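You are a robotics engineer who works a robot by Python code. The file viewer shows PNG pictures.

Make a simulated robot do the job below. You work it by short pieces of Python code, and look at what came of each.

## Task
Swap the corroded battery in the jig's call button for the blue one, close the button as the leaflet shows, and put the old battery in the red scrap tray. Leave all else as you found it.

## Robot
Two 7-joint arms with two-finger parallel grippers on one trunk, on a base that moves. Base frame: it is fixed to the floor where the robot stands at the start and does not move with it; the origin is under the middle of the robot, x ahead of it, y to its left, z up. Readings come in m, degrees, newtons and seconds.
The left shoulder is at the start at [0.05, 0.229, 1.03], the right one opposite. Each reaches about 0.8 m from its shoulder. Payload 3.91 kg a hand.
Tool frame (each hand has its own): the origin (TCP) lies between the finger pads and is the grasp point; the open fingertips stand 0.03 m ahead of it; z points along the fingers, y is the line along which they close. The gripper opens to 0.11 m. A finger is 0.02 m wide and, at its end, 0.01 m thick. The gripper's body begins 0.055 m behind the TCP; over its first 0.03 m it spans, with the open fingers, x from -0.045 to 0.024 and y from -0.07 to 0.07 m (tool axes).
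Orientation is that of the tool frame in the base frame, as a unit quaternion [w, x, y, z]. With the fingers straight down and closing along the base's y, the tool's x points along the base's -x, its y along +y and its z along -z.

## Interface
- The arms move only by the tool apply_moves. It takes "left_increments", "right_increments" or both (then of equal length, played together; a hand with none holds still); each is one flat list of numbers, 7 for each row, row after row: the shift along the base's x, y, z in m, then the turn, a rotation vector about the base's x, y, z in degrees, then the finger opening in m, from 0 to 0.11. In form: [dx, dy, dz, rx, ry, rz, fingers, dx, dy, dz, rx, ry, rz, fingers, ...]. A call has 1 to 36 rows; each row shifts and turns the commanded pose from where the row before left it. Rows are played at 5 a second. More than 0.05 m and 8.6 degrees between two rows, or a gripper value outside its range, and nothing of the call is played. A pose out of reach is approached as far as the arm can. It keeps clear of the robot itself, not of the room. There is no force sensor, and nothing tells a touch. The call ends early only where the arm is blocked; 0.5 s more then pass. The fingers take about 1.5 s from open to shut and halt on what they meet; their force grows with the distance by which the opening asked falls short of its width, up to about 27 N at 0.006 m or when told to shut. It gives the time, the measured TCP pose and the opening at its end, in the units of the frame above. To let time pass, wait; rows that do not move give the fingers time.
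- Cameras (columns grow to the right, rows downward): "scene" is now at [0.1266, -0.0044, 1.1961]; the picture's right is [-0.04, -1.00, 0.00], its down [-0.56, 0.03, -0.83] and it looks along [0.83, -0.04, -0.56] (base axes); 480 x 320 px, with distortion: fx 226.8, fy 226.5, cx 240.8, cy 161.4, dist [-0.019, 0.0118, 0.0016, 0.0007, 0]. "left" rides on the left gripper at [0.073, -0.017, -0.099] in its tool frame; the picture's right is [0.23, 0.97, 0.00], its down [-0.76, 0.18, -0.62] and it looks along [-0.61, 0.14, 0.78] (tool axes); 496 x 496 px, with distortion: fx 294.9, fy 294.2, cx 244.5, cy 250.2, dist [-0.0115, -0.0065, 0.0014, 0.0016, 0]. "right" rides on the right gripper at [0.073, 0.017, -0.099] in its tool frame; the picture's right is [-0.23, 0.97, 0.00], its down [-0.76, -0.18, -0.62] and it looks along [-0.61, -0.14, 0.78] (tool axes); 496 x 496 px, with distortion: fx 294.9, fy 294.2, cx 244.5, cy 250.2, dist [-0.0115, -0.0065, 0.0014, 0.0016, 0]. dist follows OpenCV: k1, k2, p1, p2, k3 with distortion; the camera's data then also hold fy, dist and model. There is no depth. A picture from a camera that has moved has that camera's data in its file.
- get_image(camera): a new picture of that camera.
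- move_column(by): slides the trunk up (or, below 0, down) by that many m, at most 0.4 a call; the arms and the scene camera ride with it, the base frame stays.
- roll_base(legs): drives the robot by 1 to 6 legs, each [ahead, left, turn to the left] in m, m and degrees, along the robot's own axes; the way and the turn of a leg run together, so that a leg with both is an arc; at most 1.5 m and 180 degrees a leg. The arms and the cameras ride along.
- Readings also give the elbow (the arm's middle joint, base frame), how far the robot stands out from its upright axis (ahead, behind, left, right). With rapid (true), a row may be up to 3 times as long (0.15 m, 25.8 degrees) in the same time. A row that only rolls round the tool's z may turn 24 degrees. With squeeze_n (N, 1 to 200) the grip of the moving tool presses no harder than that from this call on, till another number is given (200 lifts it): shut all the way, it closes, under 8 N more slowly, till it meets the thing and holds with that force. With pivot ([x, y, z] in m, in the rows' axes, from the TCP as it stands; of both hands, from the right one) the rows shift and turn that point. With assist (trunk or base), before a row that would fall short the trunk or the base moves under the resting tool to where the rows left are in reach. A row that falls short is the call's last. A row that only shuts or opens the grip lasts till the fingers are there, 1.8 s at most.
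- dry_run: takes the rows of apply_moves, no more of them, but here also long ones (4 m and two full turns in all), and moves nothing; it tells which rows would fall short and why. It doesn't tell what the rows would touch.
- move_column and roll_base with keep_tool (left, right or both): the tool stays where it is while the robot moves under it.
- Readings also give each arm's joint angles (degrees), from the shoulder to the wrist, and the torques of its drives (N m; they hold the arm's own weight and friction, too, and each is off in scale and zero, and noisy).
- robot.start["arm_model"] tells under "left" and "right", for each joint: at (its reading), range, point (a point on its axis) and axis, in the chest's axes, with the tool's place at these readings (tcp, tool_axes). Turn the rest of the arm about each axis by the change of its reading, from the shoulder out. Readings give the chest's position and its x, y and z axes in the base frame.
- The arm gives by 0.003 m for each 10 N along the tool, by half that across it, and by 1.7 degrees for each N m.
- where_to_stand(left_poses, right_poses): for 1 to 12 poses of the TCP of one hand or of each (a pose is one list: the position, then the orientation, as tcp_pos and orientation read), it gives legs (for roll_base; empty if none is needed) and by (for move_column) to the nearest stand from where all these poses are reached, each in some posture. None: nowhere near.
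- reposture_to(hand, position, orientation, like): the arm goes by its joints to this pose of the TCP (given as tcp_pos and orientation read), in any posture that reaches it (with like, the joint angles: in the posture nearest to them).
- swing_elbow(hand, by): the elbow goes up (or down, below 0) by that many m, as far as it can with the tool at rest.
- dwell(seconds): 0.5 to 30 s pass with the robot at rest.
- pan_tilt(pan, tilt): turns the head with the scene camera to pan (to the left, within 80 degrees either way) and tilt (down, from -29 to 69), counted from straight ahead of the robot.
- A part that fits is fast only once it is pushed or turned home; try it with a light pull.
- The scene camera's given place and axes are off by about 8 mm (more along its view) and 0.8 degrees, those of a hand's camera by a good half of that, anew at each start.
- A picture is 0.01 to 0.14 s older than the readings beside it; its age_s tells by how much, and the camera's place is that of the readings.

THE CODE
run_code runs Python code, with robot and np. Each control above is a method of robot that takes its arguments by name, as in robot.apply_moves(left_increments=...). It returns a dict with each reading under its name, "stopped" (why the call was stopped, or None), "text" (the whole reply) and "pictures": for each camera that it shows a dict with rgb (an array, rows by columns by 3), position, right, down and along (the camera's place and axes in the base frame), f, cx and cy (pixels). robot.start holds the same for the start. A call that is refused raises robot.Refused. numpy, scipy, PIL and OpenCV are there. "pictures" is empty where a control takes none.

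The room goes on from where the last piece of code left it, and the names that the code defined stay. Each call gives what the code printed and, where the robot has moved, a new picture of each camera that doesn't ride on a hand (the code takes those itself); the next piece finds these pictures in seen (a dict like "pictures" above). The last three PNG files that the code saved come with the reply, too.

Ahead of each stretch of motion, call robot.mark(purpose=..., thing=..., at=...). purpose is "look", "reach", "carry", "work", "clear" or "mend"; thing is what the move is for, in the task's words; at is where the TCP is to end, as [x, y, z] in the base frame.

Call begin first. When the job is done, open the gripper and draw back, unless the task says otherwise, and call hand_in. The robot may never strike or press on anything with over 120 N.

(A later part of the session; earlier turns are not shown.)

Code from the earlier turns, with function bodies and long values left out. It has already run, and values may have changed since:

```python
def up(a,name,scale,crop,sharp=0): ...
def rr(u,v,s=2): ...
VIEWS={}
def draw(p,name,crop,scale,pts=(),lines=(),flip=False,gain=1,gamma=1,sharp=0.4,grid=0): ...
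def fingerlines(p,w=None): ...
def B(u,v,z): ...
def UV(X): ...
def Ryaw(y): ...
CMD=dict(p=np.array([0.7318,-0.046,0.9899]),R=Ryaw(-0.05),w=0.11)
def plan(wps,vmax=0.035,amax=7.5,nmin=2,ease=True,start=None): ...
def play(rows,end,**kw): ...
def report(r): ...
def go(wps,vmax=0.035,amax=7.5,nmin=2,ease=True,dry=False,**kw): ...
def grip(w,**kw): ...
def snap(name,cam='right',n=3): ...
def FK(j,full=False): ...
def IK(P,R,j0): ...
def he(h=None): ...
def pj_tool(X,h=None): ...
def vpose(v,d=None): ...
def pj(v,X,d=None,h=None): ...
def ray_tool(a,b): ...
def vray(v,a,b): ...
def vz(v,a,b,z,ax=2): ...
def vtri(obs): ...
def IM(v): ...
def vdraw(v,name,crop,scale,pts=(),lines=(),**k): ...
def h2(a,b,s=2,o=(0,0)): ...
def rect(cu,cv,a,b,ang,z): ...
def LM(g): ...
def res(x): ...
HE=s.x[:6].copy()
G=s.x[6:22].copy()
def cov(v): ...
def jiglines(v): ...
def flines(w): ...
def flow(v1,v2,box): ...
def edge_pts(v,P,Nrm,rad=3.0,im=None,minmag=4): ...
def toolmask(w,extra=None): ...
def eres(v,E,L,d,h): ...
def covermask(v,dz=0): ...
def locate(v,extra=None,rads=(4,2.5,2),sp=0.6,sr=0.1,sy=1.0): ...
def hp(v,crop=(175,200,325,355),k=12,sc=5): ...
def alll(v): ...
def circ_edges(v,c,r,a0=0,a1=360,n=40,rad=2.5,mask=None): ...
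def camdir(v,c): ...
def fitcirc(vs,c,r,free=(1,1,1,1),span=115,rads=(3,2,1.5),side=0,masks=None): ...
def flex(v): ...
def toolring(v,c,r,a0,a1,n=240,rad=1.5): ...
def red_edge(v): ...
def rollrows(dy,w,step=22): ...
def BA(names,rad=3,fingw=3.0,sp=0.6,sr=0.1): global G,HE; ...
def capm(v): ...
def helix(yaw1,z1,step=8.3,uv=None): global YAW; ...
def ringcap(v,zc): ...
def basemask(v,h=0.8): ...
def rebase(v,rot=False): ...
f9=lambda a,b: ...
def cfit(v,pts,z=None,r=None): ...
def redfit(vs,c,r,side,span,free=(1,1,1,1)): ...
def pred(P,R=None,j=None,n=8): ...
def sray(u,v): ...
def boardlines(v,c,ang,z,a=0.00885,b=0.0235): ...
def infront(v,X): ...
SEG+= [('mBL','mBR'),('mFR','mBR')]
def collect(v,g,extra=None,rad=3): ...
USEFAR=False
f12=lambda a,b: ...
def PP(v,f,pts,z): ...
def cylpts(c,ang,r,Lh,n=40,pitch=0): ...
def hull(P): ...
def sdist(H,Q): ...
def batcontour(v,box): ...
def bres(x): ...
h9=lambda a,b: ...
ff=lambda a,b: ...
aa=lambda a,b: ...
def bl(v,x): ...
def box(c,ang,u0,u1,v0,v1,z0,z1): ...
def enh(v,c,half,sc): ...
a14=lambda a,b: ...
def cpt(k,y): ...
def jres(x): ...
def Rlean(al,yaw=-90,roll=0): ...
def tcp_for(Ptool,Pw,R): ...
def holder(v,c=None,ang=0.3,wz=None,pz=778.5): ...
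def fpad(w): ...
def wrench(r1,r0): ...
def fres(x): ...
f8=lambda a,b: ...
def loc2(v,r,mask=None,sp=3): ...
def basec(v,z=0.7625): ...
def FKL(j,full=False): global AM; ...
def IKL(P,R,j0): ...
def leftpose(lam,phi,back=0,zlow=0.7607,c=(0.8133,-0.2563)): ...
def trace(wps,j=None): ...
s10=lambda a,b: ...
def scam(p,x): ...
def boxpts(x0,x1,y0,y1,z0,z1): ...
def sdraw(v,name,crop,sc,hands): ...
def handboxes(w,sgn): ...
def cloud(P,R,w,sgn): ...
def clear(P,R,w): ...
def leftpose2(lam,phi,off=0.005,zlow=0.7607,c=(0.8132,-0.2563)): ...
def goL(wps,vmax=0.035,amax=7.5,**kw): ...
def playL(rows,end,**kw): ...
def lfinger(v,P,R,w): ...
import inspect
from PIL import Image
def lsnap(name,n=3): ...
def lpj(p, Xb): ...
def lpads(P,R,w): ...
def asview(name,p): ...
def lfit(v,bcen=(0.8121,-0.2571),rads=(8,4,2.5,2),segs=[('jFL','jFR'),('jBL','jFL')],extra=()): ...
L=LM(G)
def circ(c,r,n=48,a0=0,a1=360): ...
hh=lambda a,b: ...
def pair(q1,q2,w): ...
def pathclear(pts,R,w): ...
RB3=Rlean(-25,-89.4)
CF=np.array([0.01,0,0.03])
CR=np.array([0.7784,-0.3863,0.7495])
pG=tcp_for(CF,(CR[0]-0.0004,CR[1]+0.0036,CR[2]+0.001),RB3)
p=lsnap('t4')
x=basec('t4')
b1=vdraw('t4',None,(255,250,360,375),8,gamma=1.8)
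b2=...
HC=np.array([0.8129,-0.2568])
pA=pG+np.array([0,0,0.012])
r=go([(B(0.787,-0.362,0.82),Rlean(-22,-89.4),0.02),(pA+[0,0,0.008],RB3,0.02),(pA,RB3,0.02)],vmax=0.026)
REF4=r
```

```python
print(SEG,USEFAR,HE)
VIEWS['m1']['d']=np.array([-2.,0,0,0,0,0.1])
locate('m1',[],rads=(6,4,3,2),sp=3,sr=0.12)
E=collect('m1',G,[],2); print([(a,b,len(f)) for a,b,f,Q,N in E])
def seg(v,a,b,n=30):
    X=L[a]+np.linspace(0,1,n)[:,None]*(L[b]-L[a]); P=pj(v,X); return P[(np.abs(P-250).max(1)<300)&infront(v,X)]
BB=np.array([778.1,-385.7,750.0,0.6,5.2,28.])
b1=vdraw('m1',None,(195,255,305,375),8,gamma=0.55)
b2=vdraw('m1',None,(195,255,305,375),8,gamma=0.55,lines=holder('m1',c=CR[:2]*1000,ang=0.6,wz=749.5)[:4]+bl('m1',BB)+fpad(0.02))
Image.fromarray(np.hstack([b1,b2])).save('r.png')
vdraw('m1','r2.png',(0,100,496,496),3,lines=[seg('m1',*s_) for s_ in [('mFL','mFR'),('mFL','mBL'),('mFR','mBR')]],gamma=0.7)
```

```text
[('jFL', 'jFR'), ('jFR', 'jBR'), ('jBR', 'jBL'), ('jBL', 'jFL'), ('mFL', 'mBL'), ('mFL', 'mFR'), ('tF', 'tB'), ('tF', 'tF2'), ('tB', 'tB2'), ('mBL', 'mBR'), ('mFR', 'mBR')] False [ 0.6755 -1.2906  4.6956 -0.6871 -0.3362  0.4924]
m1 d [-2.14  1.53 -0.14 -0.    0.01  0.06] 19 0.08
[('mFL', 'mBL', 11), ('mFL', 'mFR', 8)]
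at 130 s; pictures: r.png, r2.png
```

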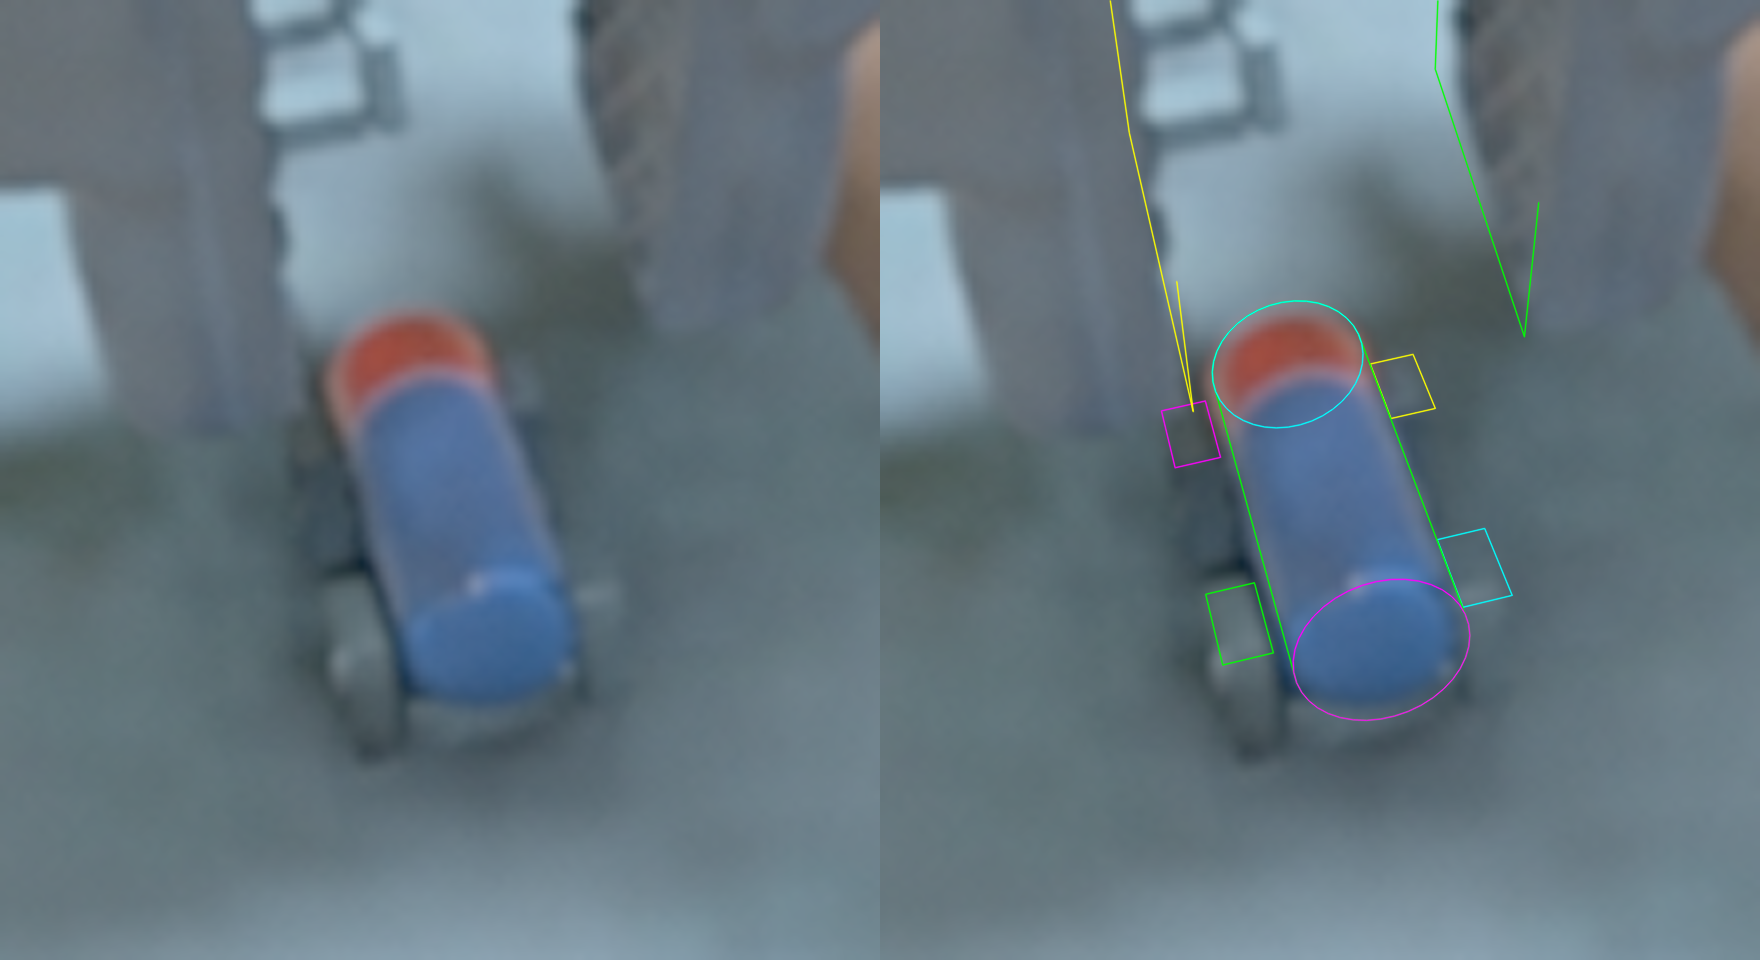

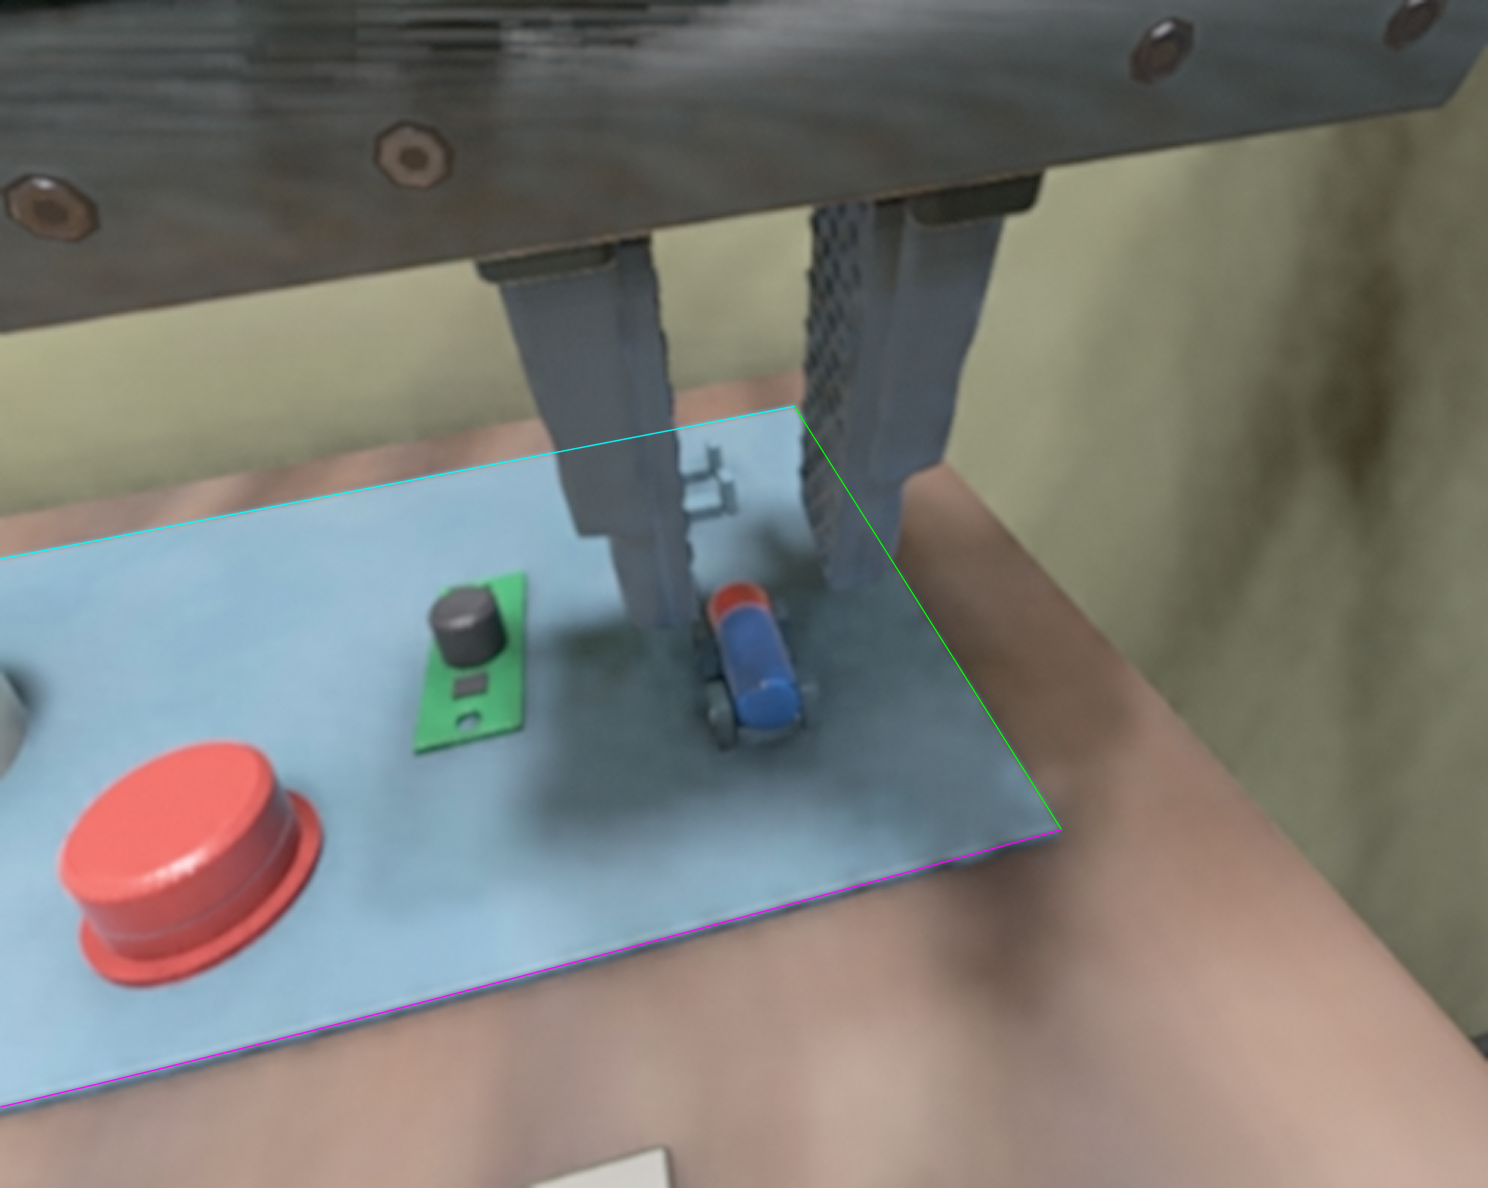

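```python
USEFAR=True
locate('m1',[],rads=(3,2),sp=3,sr=0.12)
rebase('m1')
pG=tcp_for(CF,(0.7781-0.0002,CR[1]+0.0036,CR[2]+0.0012),RB3)
r=go([(pG+[0,0,0.005],RB3,0.018),(pG,RB3,0.018)],vmax=0.004)
print(wrench(r,REF4))
snap('m2'); VIEWS['m2']['d']=np.r_[0,0,0,VIEWS['m1']['d'][3:]]; locate('m2',[],rads=(4,3,2),sp=3,sr=0.12)
def show2(v,crop,sc,lines,gamma=0.55,name='r.png'):
    Image.fromarray(np.hstack([vdraw(v,None,crop,sc,gamma=gamma),vdraw(v,None,crop,sc,gamma=gamma,lines=lines)])).save(name)
show2('m2',(195,240,305,360),8,holder('m2',c=CR[:2]*1000,ang=0.6,wz=749.5)[:4]+bl('m2',BB)+fpad(0.018))
t_,R__=vpose('m2'); print('corner',(t_+R__@CF-CR)*1000)
```

```text
m1 d [-2.18  1.48 -0.22 -0.    0.01  0.05] 32 0.07
t 131.0 stop None cmd [ 0.7779 -0.3791  0.7821] err mm [ 2.7  0.3 -0.9] deg [-0.1  -0.14 -0.22] w 0.0186
   j [-28.4, 126.9, 12.6, 110.4, -87.2, 74.7, -54.4] tq [9.19, 7.15, 4.86, -2.5, -0.36, 0.14, 0.06] elbow [ 0.53  -0.404  1.092]
(array([-0.2, -0.8, -0.4]), array([ 0.14,  0.05, -0.01]))
m2 d [ 1.2  -0.65 -0.14 -0.01  0.01  0.07] 31 0.06
corner [0.6934 2.9489 1.0644]
at 131 s; pictures: scene, r.png
```

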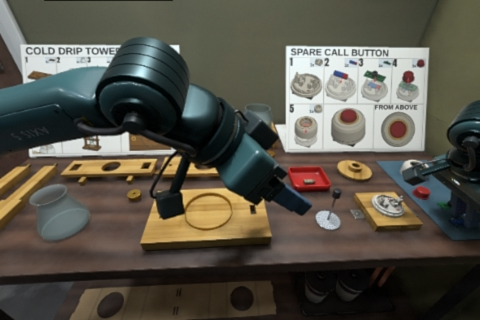

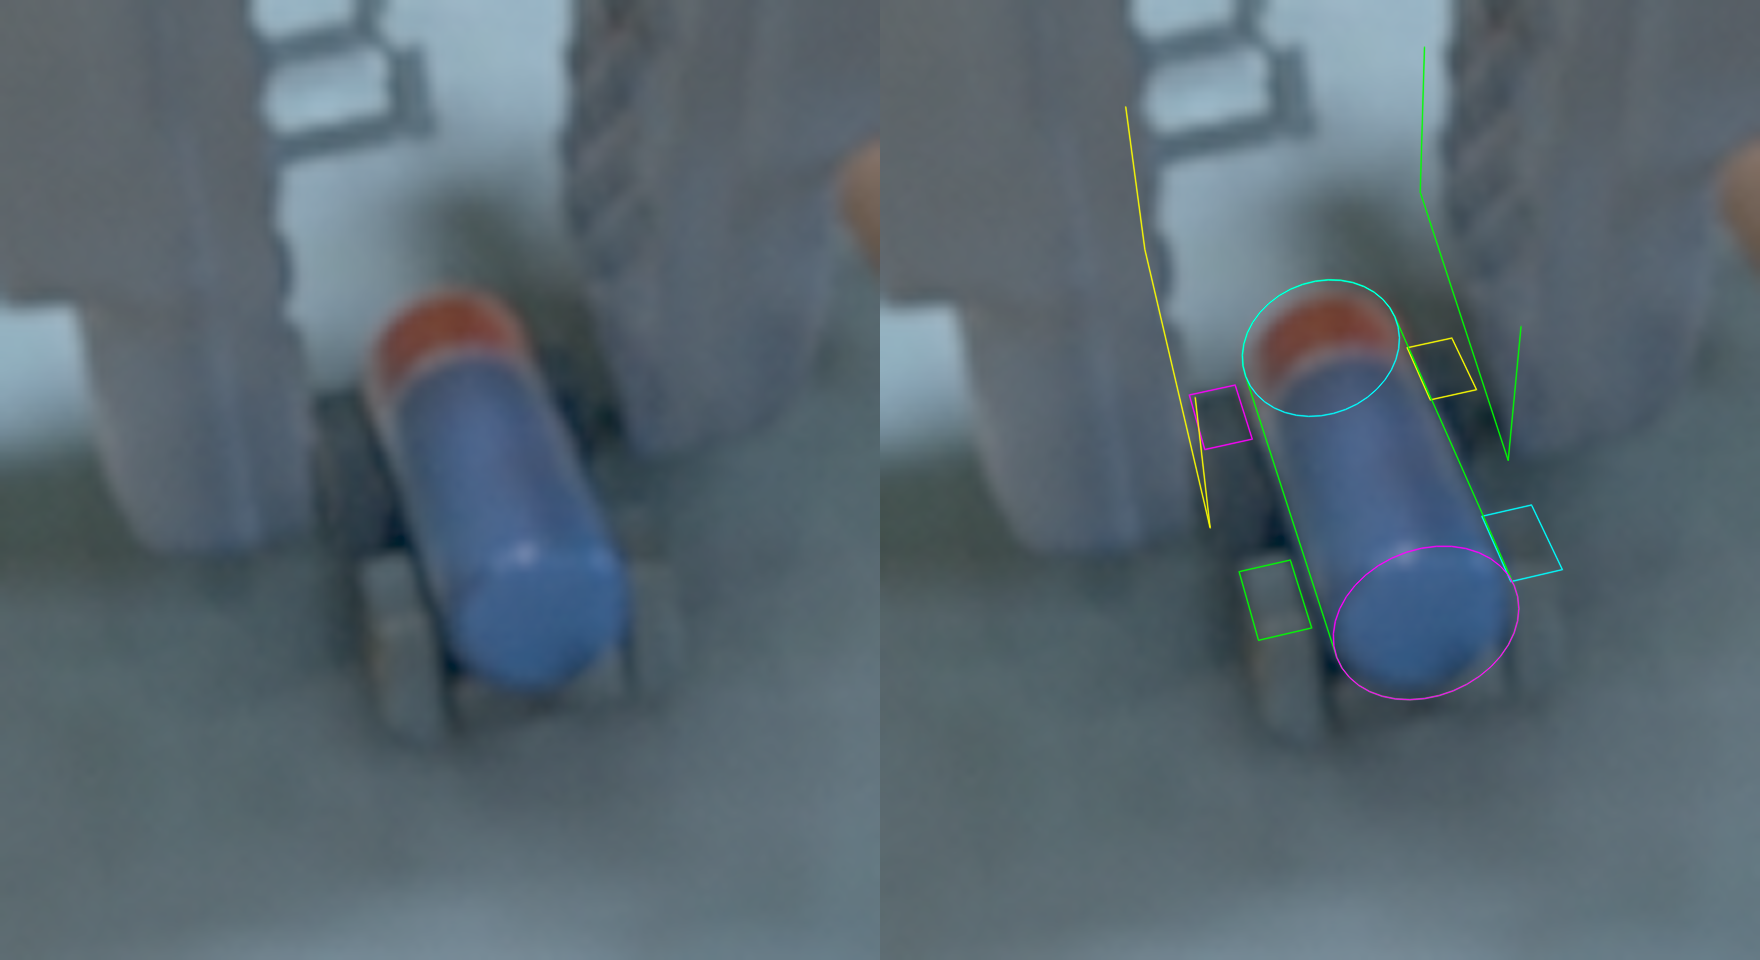

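```python
r=grip(0.0,squeeze_n=20)
print(wrench(r,REF4))
snap('m3'); VIEWS['m3']['d']=VIEWS['m2']['d'].copy(); locate('m3',[],rads=(3,2),sp=3,sr=0.12)
show2('m3',(195,240,305,360),8,holder('m3',c=CR[:2]*1000,ang=0.6,wz=749.5)[:4]+bl('m3',BB)+fpad(0.0095))
t_,R__=vpose('m3'); print('corner',(t_+R__@CF-CR)*1000)
```

```text
t 132.1 stop None cmd [ 0.7779 -0.3791  0.7821] err mm [ 2.6  0.4 -1. ] deg [-0.1  -0.14 -0.22] w 0.009
   j [-28.4, 126.9, 12.6, 110.5, -87.2, 74.7, -54.4] tq [9.58, 6.91, 4.67, -2.82, -0.31, 0.19, 0.03] elbow [ 0.532 -0.405  1.089]
(array([ 0. , -0.1, -0.9]), array([-0.02,  0.01, -0.01]))
m3 d [ 0.94 -0.52 -1.16 -0.05 -0.02  0.11] 30 0.1
corner [0.4612 3.0564 0.0473]
at 132 s; pictures: scene, r.png
```

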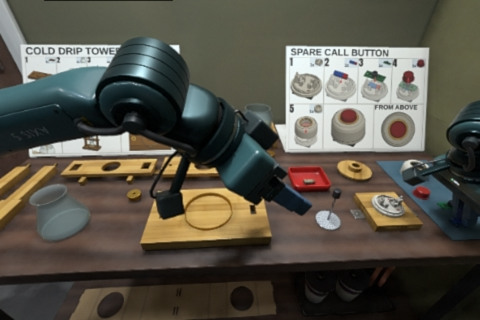

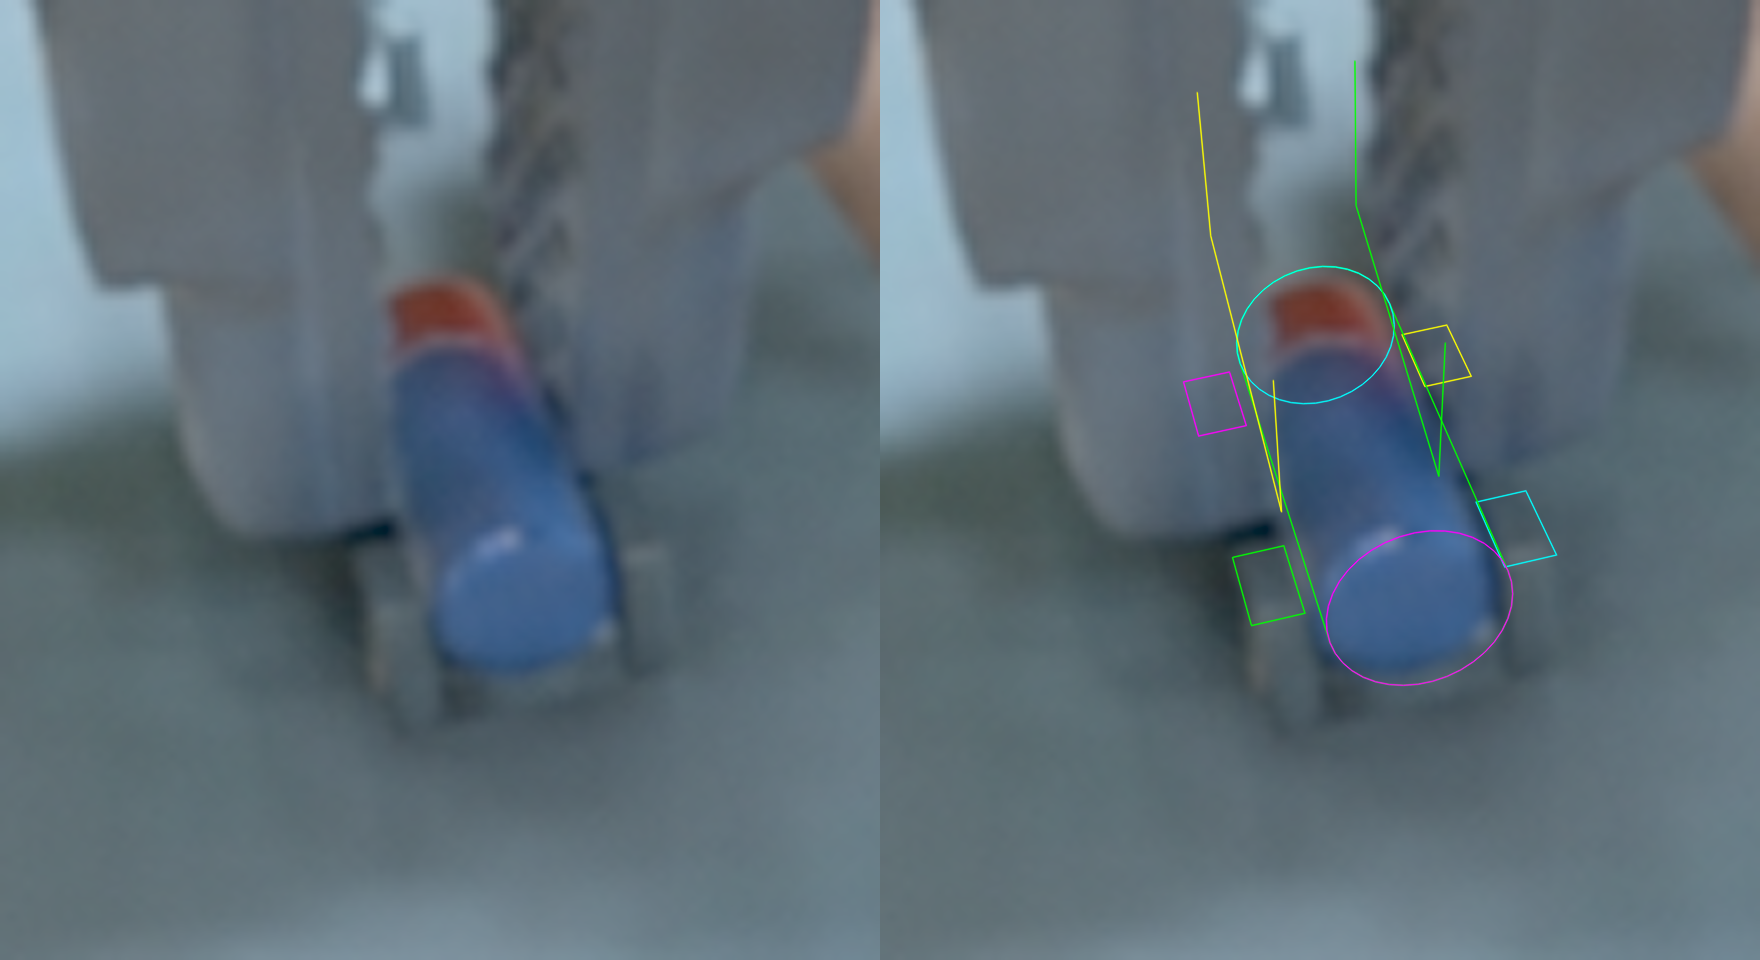

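```python
tG,RG=vpose('m3')
rel=np.array([0.7784,-0.3857,0.7500])-tG; print('battery rel TCP',rel*1000)
pI=B(HC[0]-rel[0]*0-0.0002,HC[1]-rel[1],0.7707-rel[2]); print(UV(pI))
robot.mark(purpose='carry',thing='blue battery (into the holder)',at=[float(x) for x in pI])
r=go([(CMD['p']+[0,0,0.016],None,None),(B(0.786,-0.35,0.826),None,None),(B(0.805,-0.275,0.836),None,None),(pI+[0,0,0.024],None,None)],vmax=0.022)
REF5=r
snap('n1'); loc2('n1',r); basec('n1')
def bat_lines(v):
    t,R=vpose(v); Cs=cylpts(np.array([0.7784,-0.3857,0.7500]),0.6,0.0052,[-.014,.014]); Cs=[pj_tool((c-tG)@RG) for c in Cs]; return [hull(np.concatenate(Cs))]+Cs
show2('n1',(195,250,305,390),7,holder('n1')+bat_lines('n1'),gamma=0.9)
vdraw('n1','r2.png',(0,100,496,496),3,lines=[seg('n1',*s_) for s_ in SEG])
```

```text
battery rel TCP [ -0.4067  -6.0986 -30.9595]
[ 0.8127 -0.2507  0.8017]
t 135.1 stop None cmd [ 0.8127 -0.2507  0.8257] err mm [ 3.7 -0.2  2.1] deg [-0.1  -0.14 -0.22] w 0.0089
   j [-42.5, 138.5, 39.5, 107.2, -77.9, 86.8, -42.2] tq [12.34, 2.82, 4.41, -2.86, -0.34, 0.36, 0.01] elbow [ 0.601 -0.353  1.1  ]
n1 d [ 1.9  -0.08  0.88 -0.03  0.1  -0.17] 113 0.18
   base [ 812.96 -257.1   762.5    29.75] 0.15
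at 135 s; pictures: scene, r.png, r2.png
```

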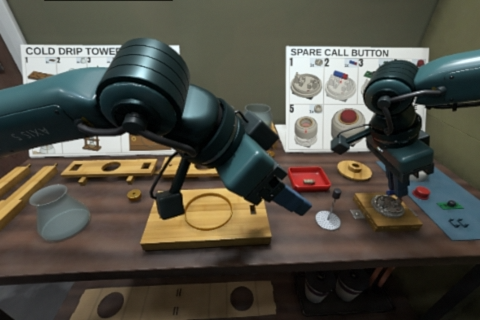

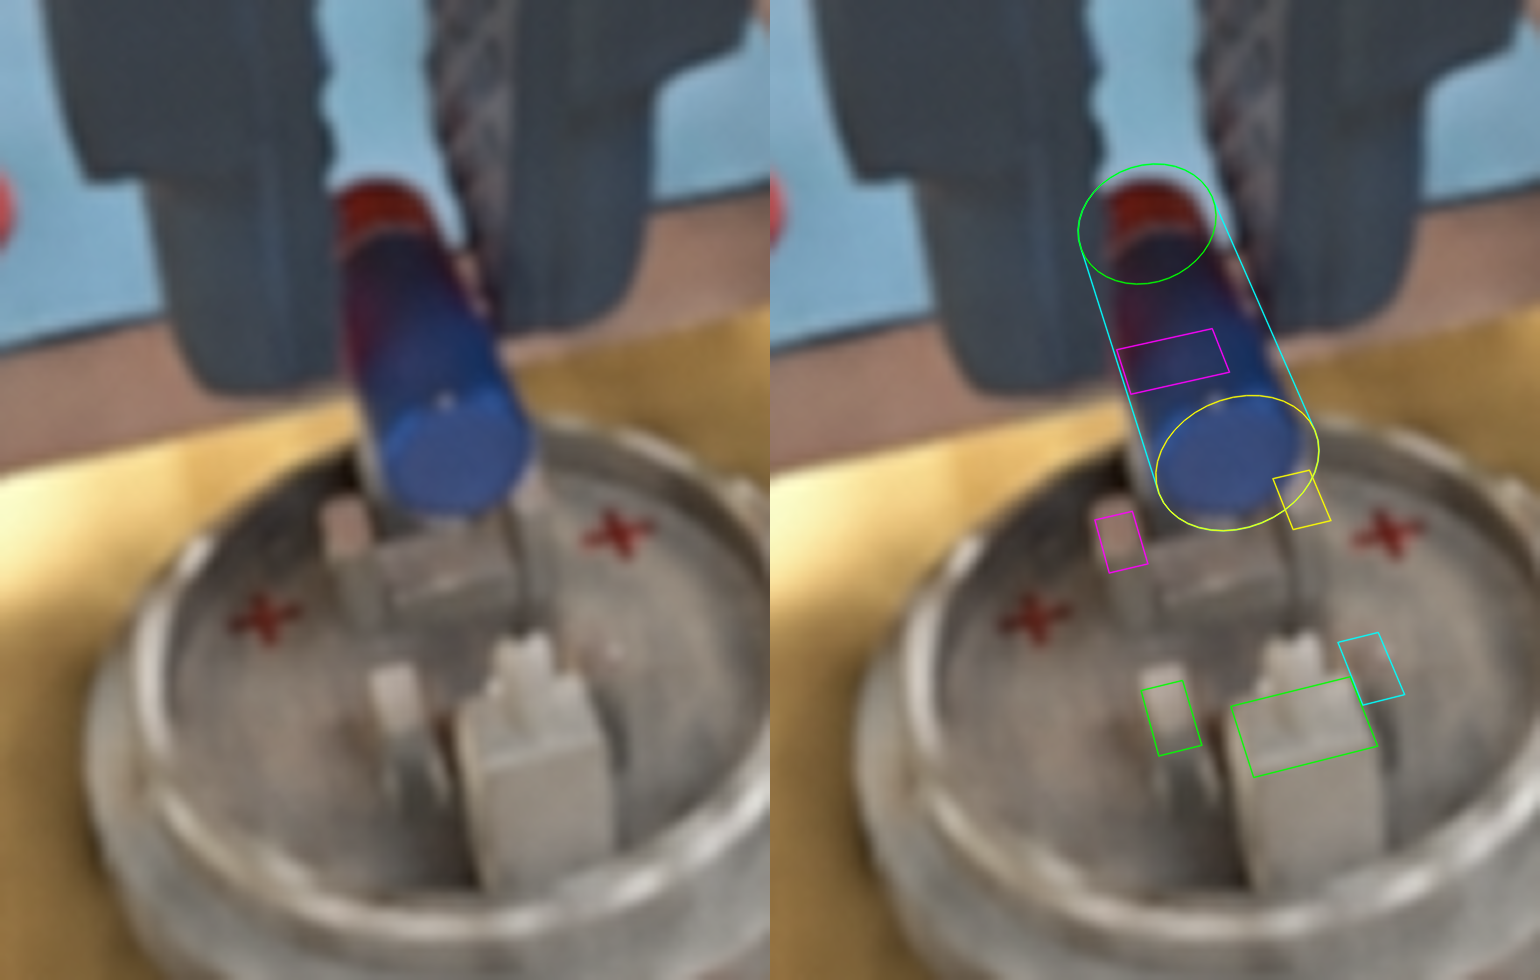

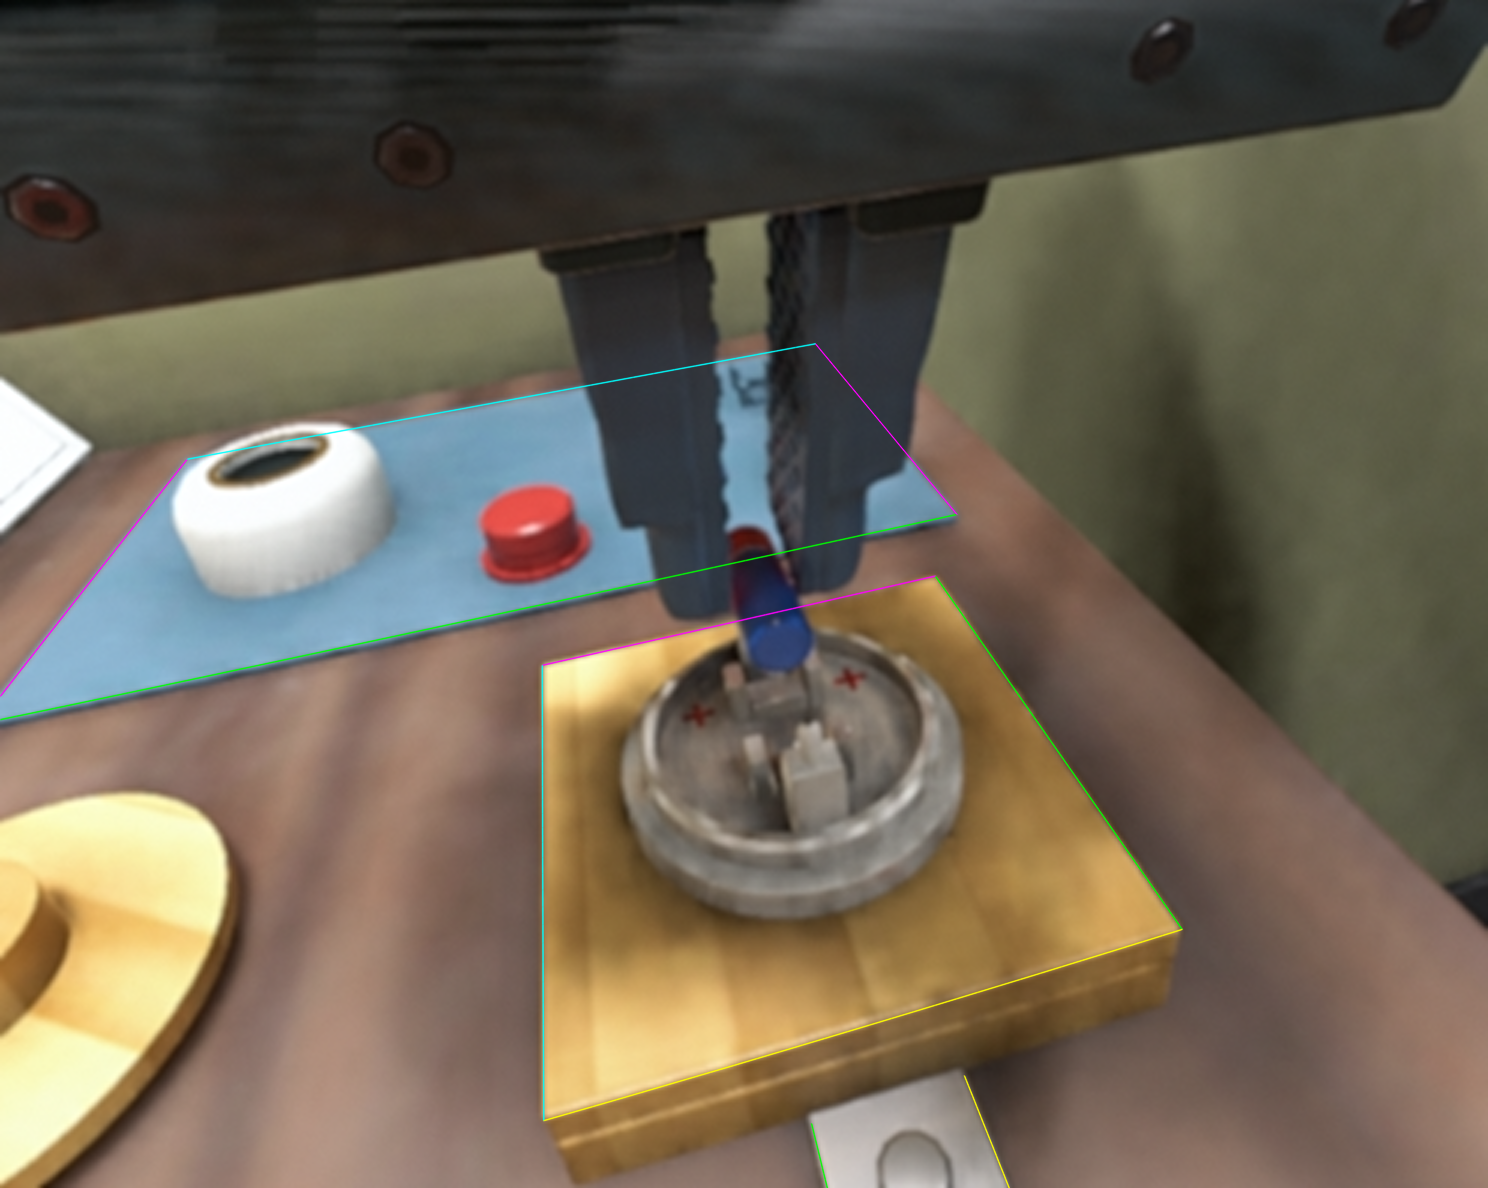

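```python
USEFAR=False
VIEWS['n1']['d']=np.array([1.9,-0.1,0.9,0,0,0.]); locate('n1',basemask('n1',0.785)+[pj_tool(np.array([[.02,.01,.04],[.02,-.01,.04],[-.02,.01,.03],[-.02,-.01,.03]]))],rads=(3,2),sp=3,sr=0.12); xb=basec('n1'); 
print([ (k) for k in VIEWS][-32:])
v='k0'; xb0=basec(v)
OB=np.array([xb0[0]*1000,xb0[1]*1000,770.7,0.3,5.2,28])
b1=vdraw(v,None,(215,220,290,330),9,gamma=1.2)
b2=vdraw(v,None,(215,220,290,330),9,gamma=1.2,lines=holder(v,c=xb0[:2]*1000)[4:]+bl(v,OB))
Image.fromarray(np.hstack([b1,b2])).save('r.png')
VIEWS['t3']['d']=np.zeros(6)
OB2=np.array([914.3,-127.6,748.2,0.3,5.2,28])
show2('t3',(215,220,290,330),9,bl('t3',OB2),gamma=1,name='r2.png')
```

```text
n1 d [ 1.66  0.07  0.99 -0.12 -0.09  0.  ] 87 0.09
   base [ 812.94 -257.14  762.5    29.78] 0.13
['i2', 's9', 'i3', 'i4', 'i5', 's10', 'i6', 'i7', 'j0', 'j1', 'j2', 'j3', 'j4', 's11', 'k0', 'lk0', 's12', 'lh1', 'lh2', 'lh3', 'h3', 'lh4', 'h4', 'h5', 't1', 't2', 't3', 't4', 'm1', 'm2', 'm3', 'n1']
   base [ 812.07 -257.2   762.5    29.98] 0.1
at 135 s; pictures: r.png, r2.png
```

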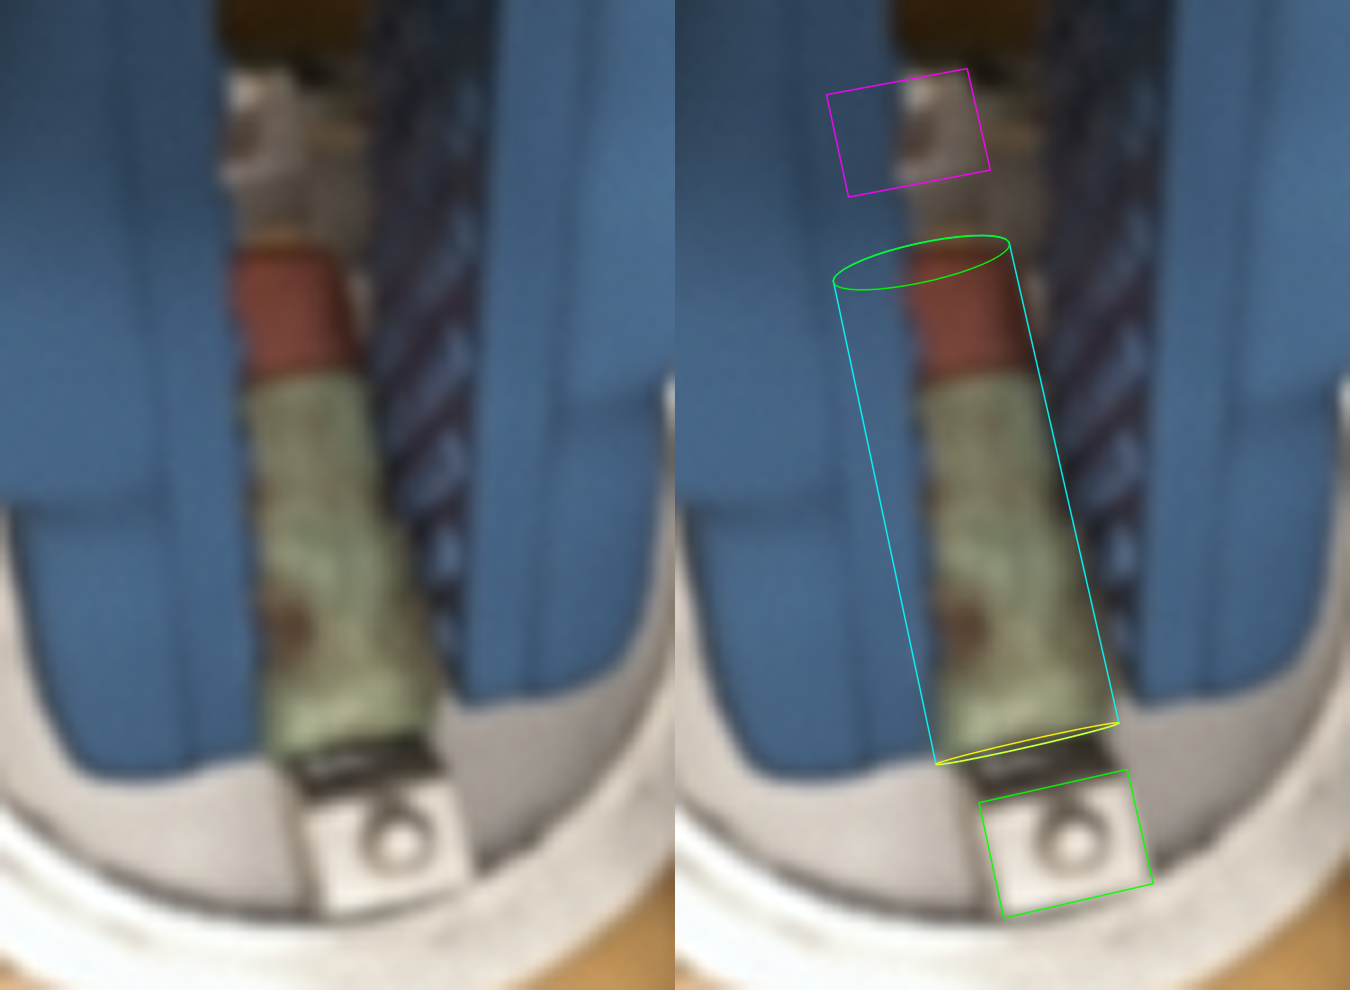

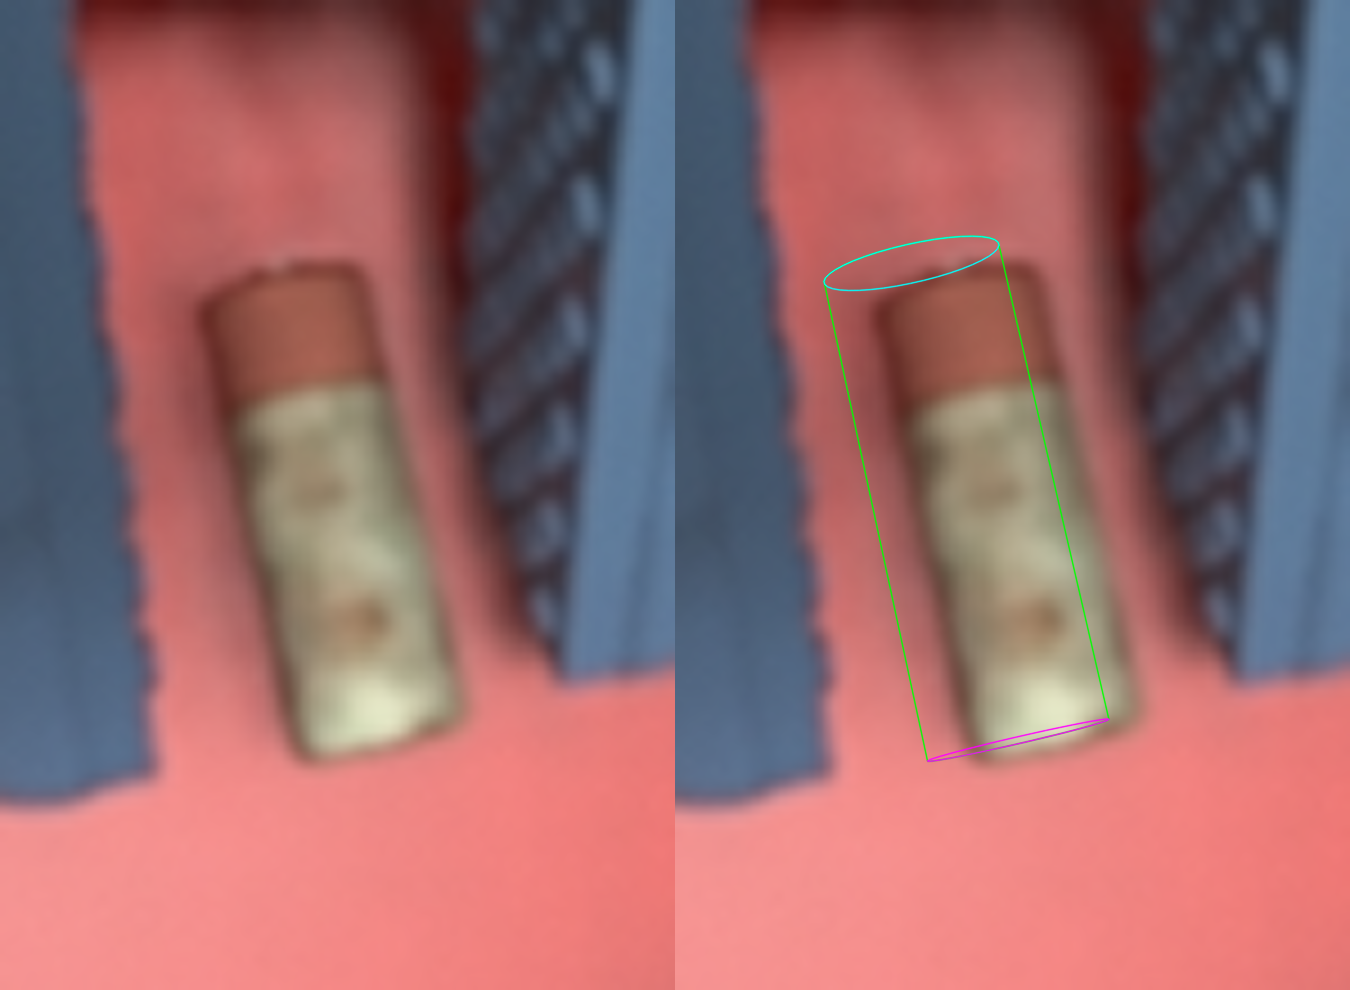

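```python
rel=np.array([0.0001,-0.0061,-0.03096])
pI=B(HC[0]-rel[0],HC[1]-rel[1],0.7707-rel[2]); print(UV(pI))
rebase('n1')
r=go([(pI+[0,0,0.016],None,None),(pI+[0,0,0.0115],None,None)],vmax=0.004)
print(wrench(r,REF5))
def bmask(v): return basemask(v,0.785)+[pj_tool(np.array([[.02,.01,.04],[.02,-.01,.04],[-.02,.01,.03],[-.02,-.01,.03]]))]
def bat_lines(v):
    Cs=cylpts(tG+rel,0.6,0.005,[-.01375,.01375]); Cs=[pj_tool((c-tG)@RG) for c in Cs]; return [hull(np.concatenate(Cs))]+Cs
def chk(v,r,prev):
    snap(v); VIEWS[v]['d']=np.r_[0,0,0,VIEWS[prev]['d'][3:]]; VIEWS[v]['d'][:3]=VIEWS[prev]['d'][:3]*0+(UV(np.array(r['right_tcp_pos'])-CMD['p'])*1000-[2,-0.2,1.1])*.7
    locate(v,bmask(v),rads=(5,3,2),sp=3,sr=0.12); x=basec(v); t,R=vpose(v)
    c=t+R@(RG.T@rel); print('battery centre',(c*1000).round(2),'rel base',((c-[x[0],x[1]+0.0003,0.7707])*1000).round(2)); return x
x=chk('n2',r,'n1')
show2('n2',(195,250,305,390),7,holder('n2',c=x[:2]*1000)+bat_lines('n2'),gamma=0.8)
```

```text
[ 0.8128 -0.2507  0.8017]
t 136.3 stop None cmd [ 0.8128 -0.2507  0.8132] err mm [0.7 0.4 0.8] deg [-0.19 -0.03 -0.15] w 0.0089
   j [-43.7, 138.5, 38.7, 108.2, -79.1, 85.2, -40.8] tq [11.36, 3.39, 4.39, -2.89, -0.31, 0.25, 0.04] elbow [ 0.604 -0.356  1.096]
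(array([-0.7, -0.7,  1.4]), array([ 0.13, -0.06,  0.06]))
n2 d [-0.95 -0.07 -0.18 -0.13 -0.08 -0.02] 89 0.12
   base [ 812.93 -257.95  762.5    29.92] 0.18
battery centre [ 811.97 -256.91  782.03] rel base [-0.96  0.74 11.33]
at 136 s; pictures: scene, r.png
```

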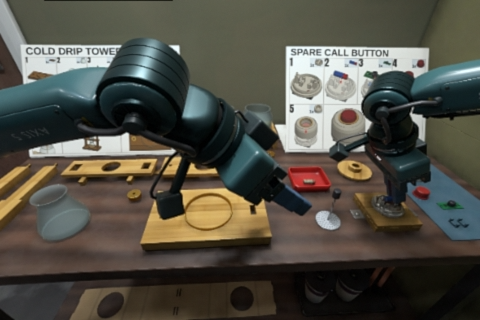

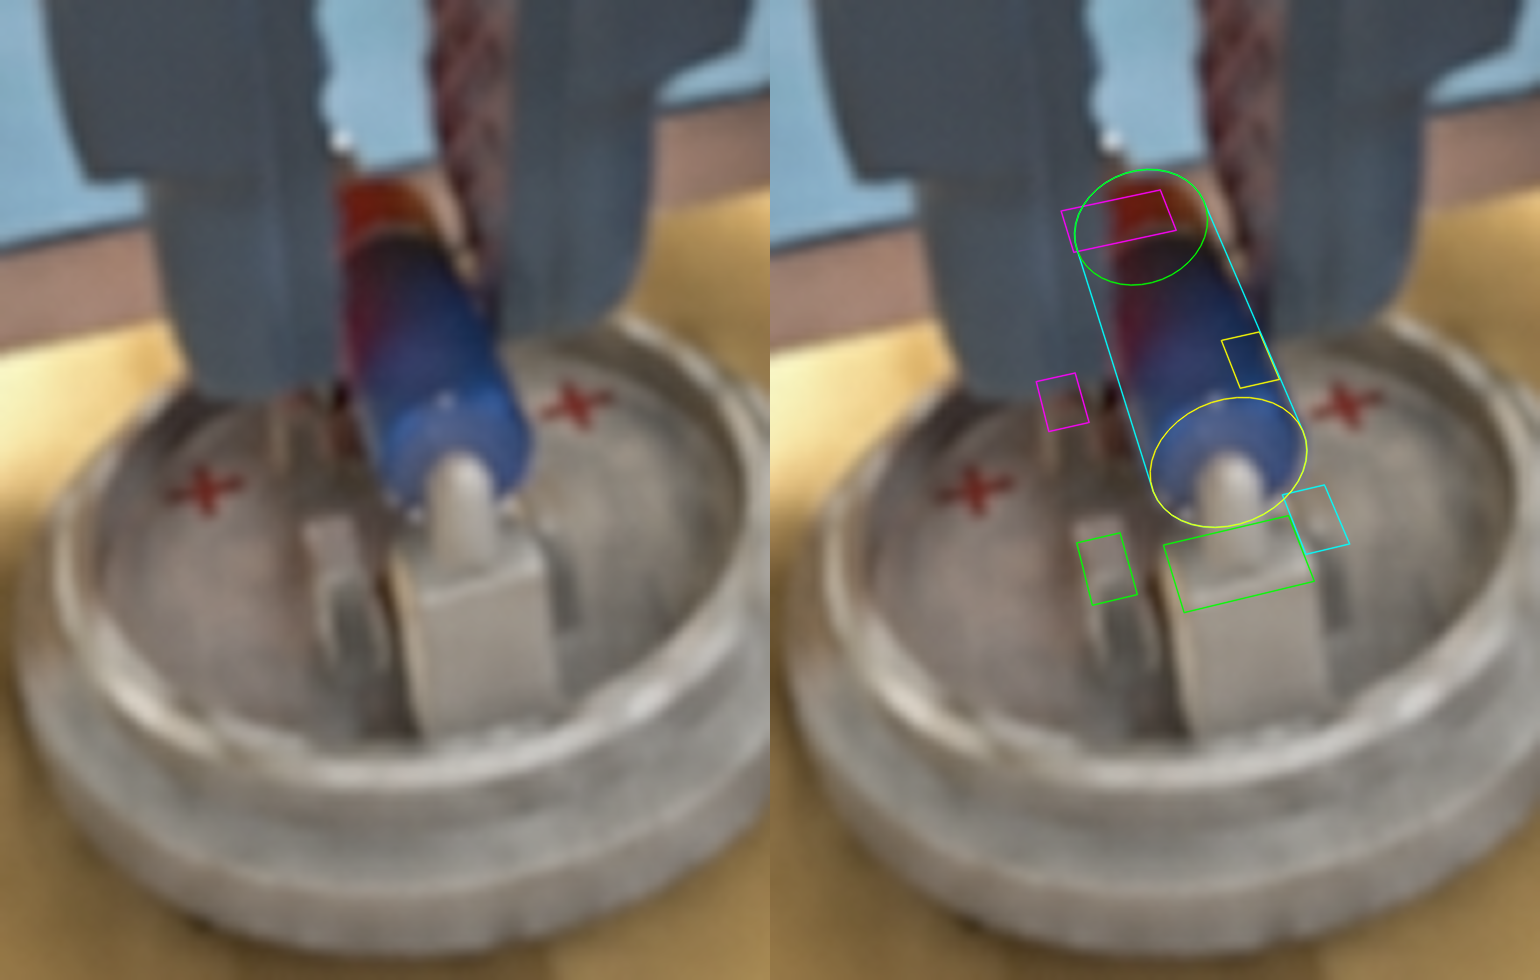

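```python
def redc(v,q,rad=7):
    im=IM(v); x0,y0=int(round(q[0])),int(round(q[1])); a=im[y0-rad:y0+rad+1,x0-rad:x0+rad+1]
    s=(a[...,0]-0.5*(a[...,1]+a[...,2]))/(a.sum(-1)+20); s=np.clip(s-np.percentile(s,30)-0.3*(s.max()-np.percentile(s,30)),0,None)
    yy,xx=np.mgrid[-rad:rad+1,-rad:rad+1]; return np.array([x0+(s*xx).sum()/s.sum(),y0+(s*yy).sum()/s.sum()])
PM={'t4':[h2(172,421,8,(255,250)),h2(533,338,8,(255,250))],'n1':[h2(265,621,7,(195,250)),h2(618,534,7,(195,250))],'n2':[h2(205,490,7,(195,250)),h2(577,405,7,(195,250))]}
PM={v:[redc(v,q) for q in PM[v]] for v in PM}
for i in(0,1):
    X,e=vtri([(v,*PM[v][i]) for v in('t4','n1')]); print((X*1000).round(2),e,pj('n2',X)[0]-PM['n2'][i])
    X,e=vtri([(v,*PM[v][i]) for v in('t4','n2')]); print((X*1000).round(2),e)
# pin tip and post edge
pt={'t4':h2(565,632,8,(255,250)),'n1':h2(524,640,7,(195,250)),'n2':h2(458,455,7,(195,250))}
print(vtri([(v,*pt[v]) for v in pt]))
pc={'t4':h2(510,728,8,(255,250)),'n1':h2(482,770,7,(195,250)),'n2':h2(412,603,7,(195,250))}
print(vtri([(v,*pc[v]) for v in pc]))
vdraw('n2','r2.png',(150,240,420,496),5,lines=[seg('n2',*s_) for s_ in SEG]+[pj('n2',circ([*HC,.7625],.0297)),pj('n2',circ([*HC,.768],.0265))])
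```

```text
[ 827.67 -267.57  763.66] [array([ 0.1, -0.1]), array([-0.1,  0.1])] [0.0618 0.6128]
[ 827.73 -267.31  764.22] [array([ 0.1, -0.1]), array([-0.2,  0.1])]
[ 798.57 -267.77  763.59] [array([ 0., -0.]), array([-0.,  0.])] [0.1057 0.5883]
[ 798.73 -267.5   764.18] [array([ 0.1, -0.1]), array([-0.1,  0.1])]
(array([ 0.813 , -0.2364,  0.7874]), [array([ 0.8, -0.3]), array([-0.8, -1.4]), array([-0.1,  1.9])])
(array([ 0.8168, -0.2338,  0.7801]), [array([-0.2,  0.3]), array([-0.4, -1.1]), array([0.6, 0.7])])
at 136 s; pictures: r2.png
```

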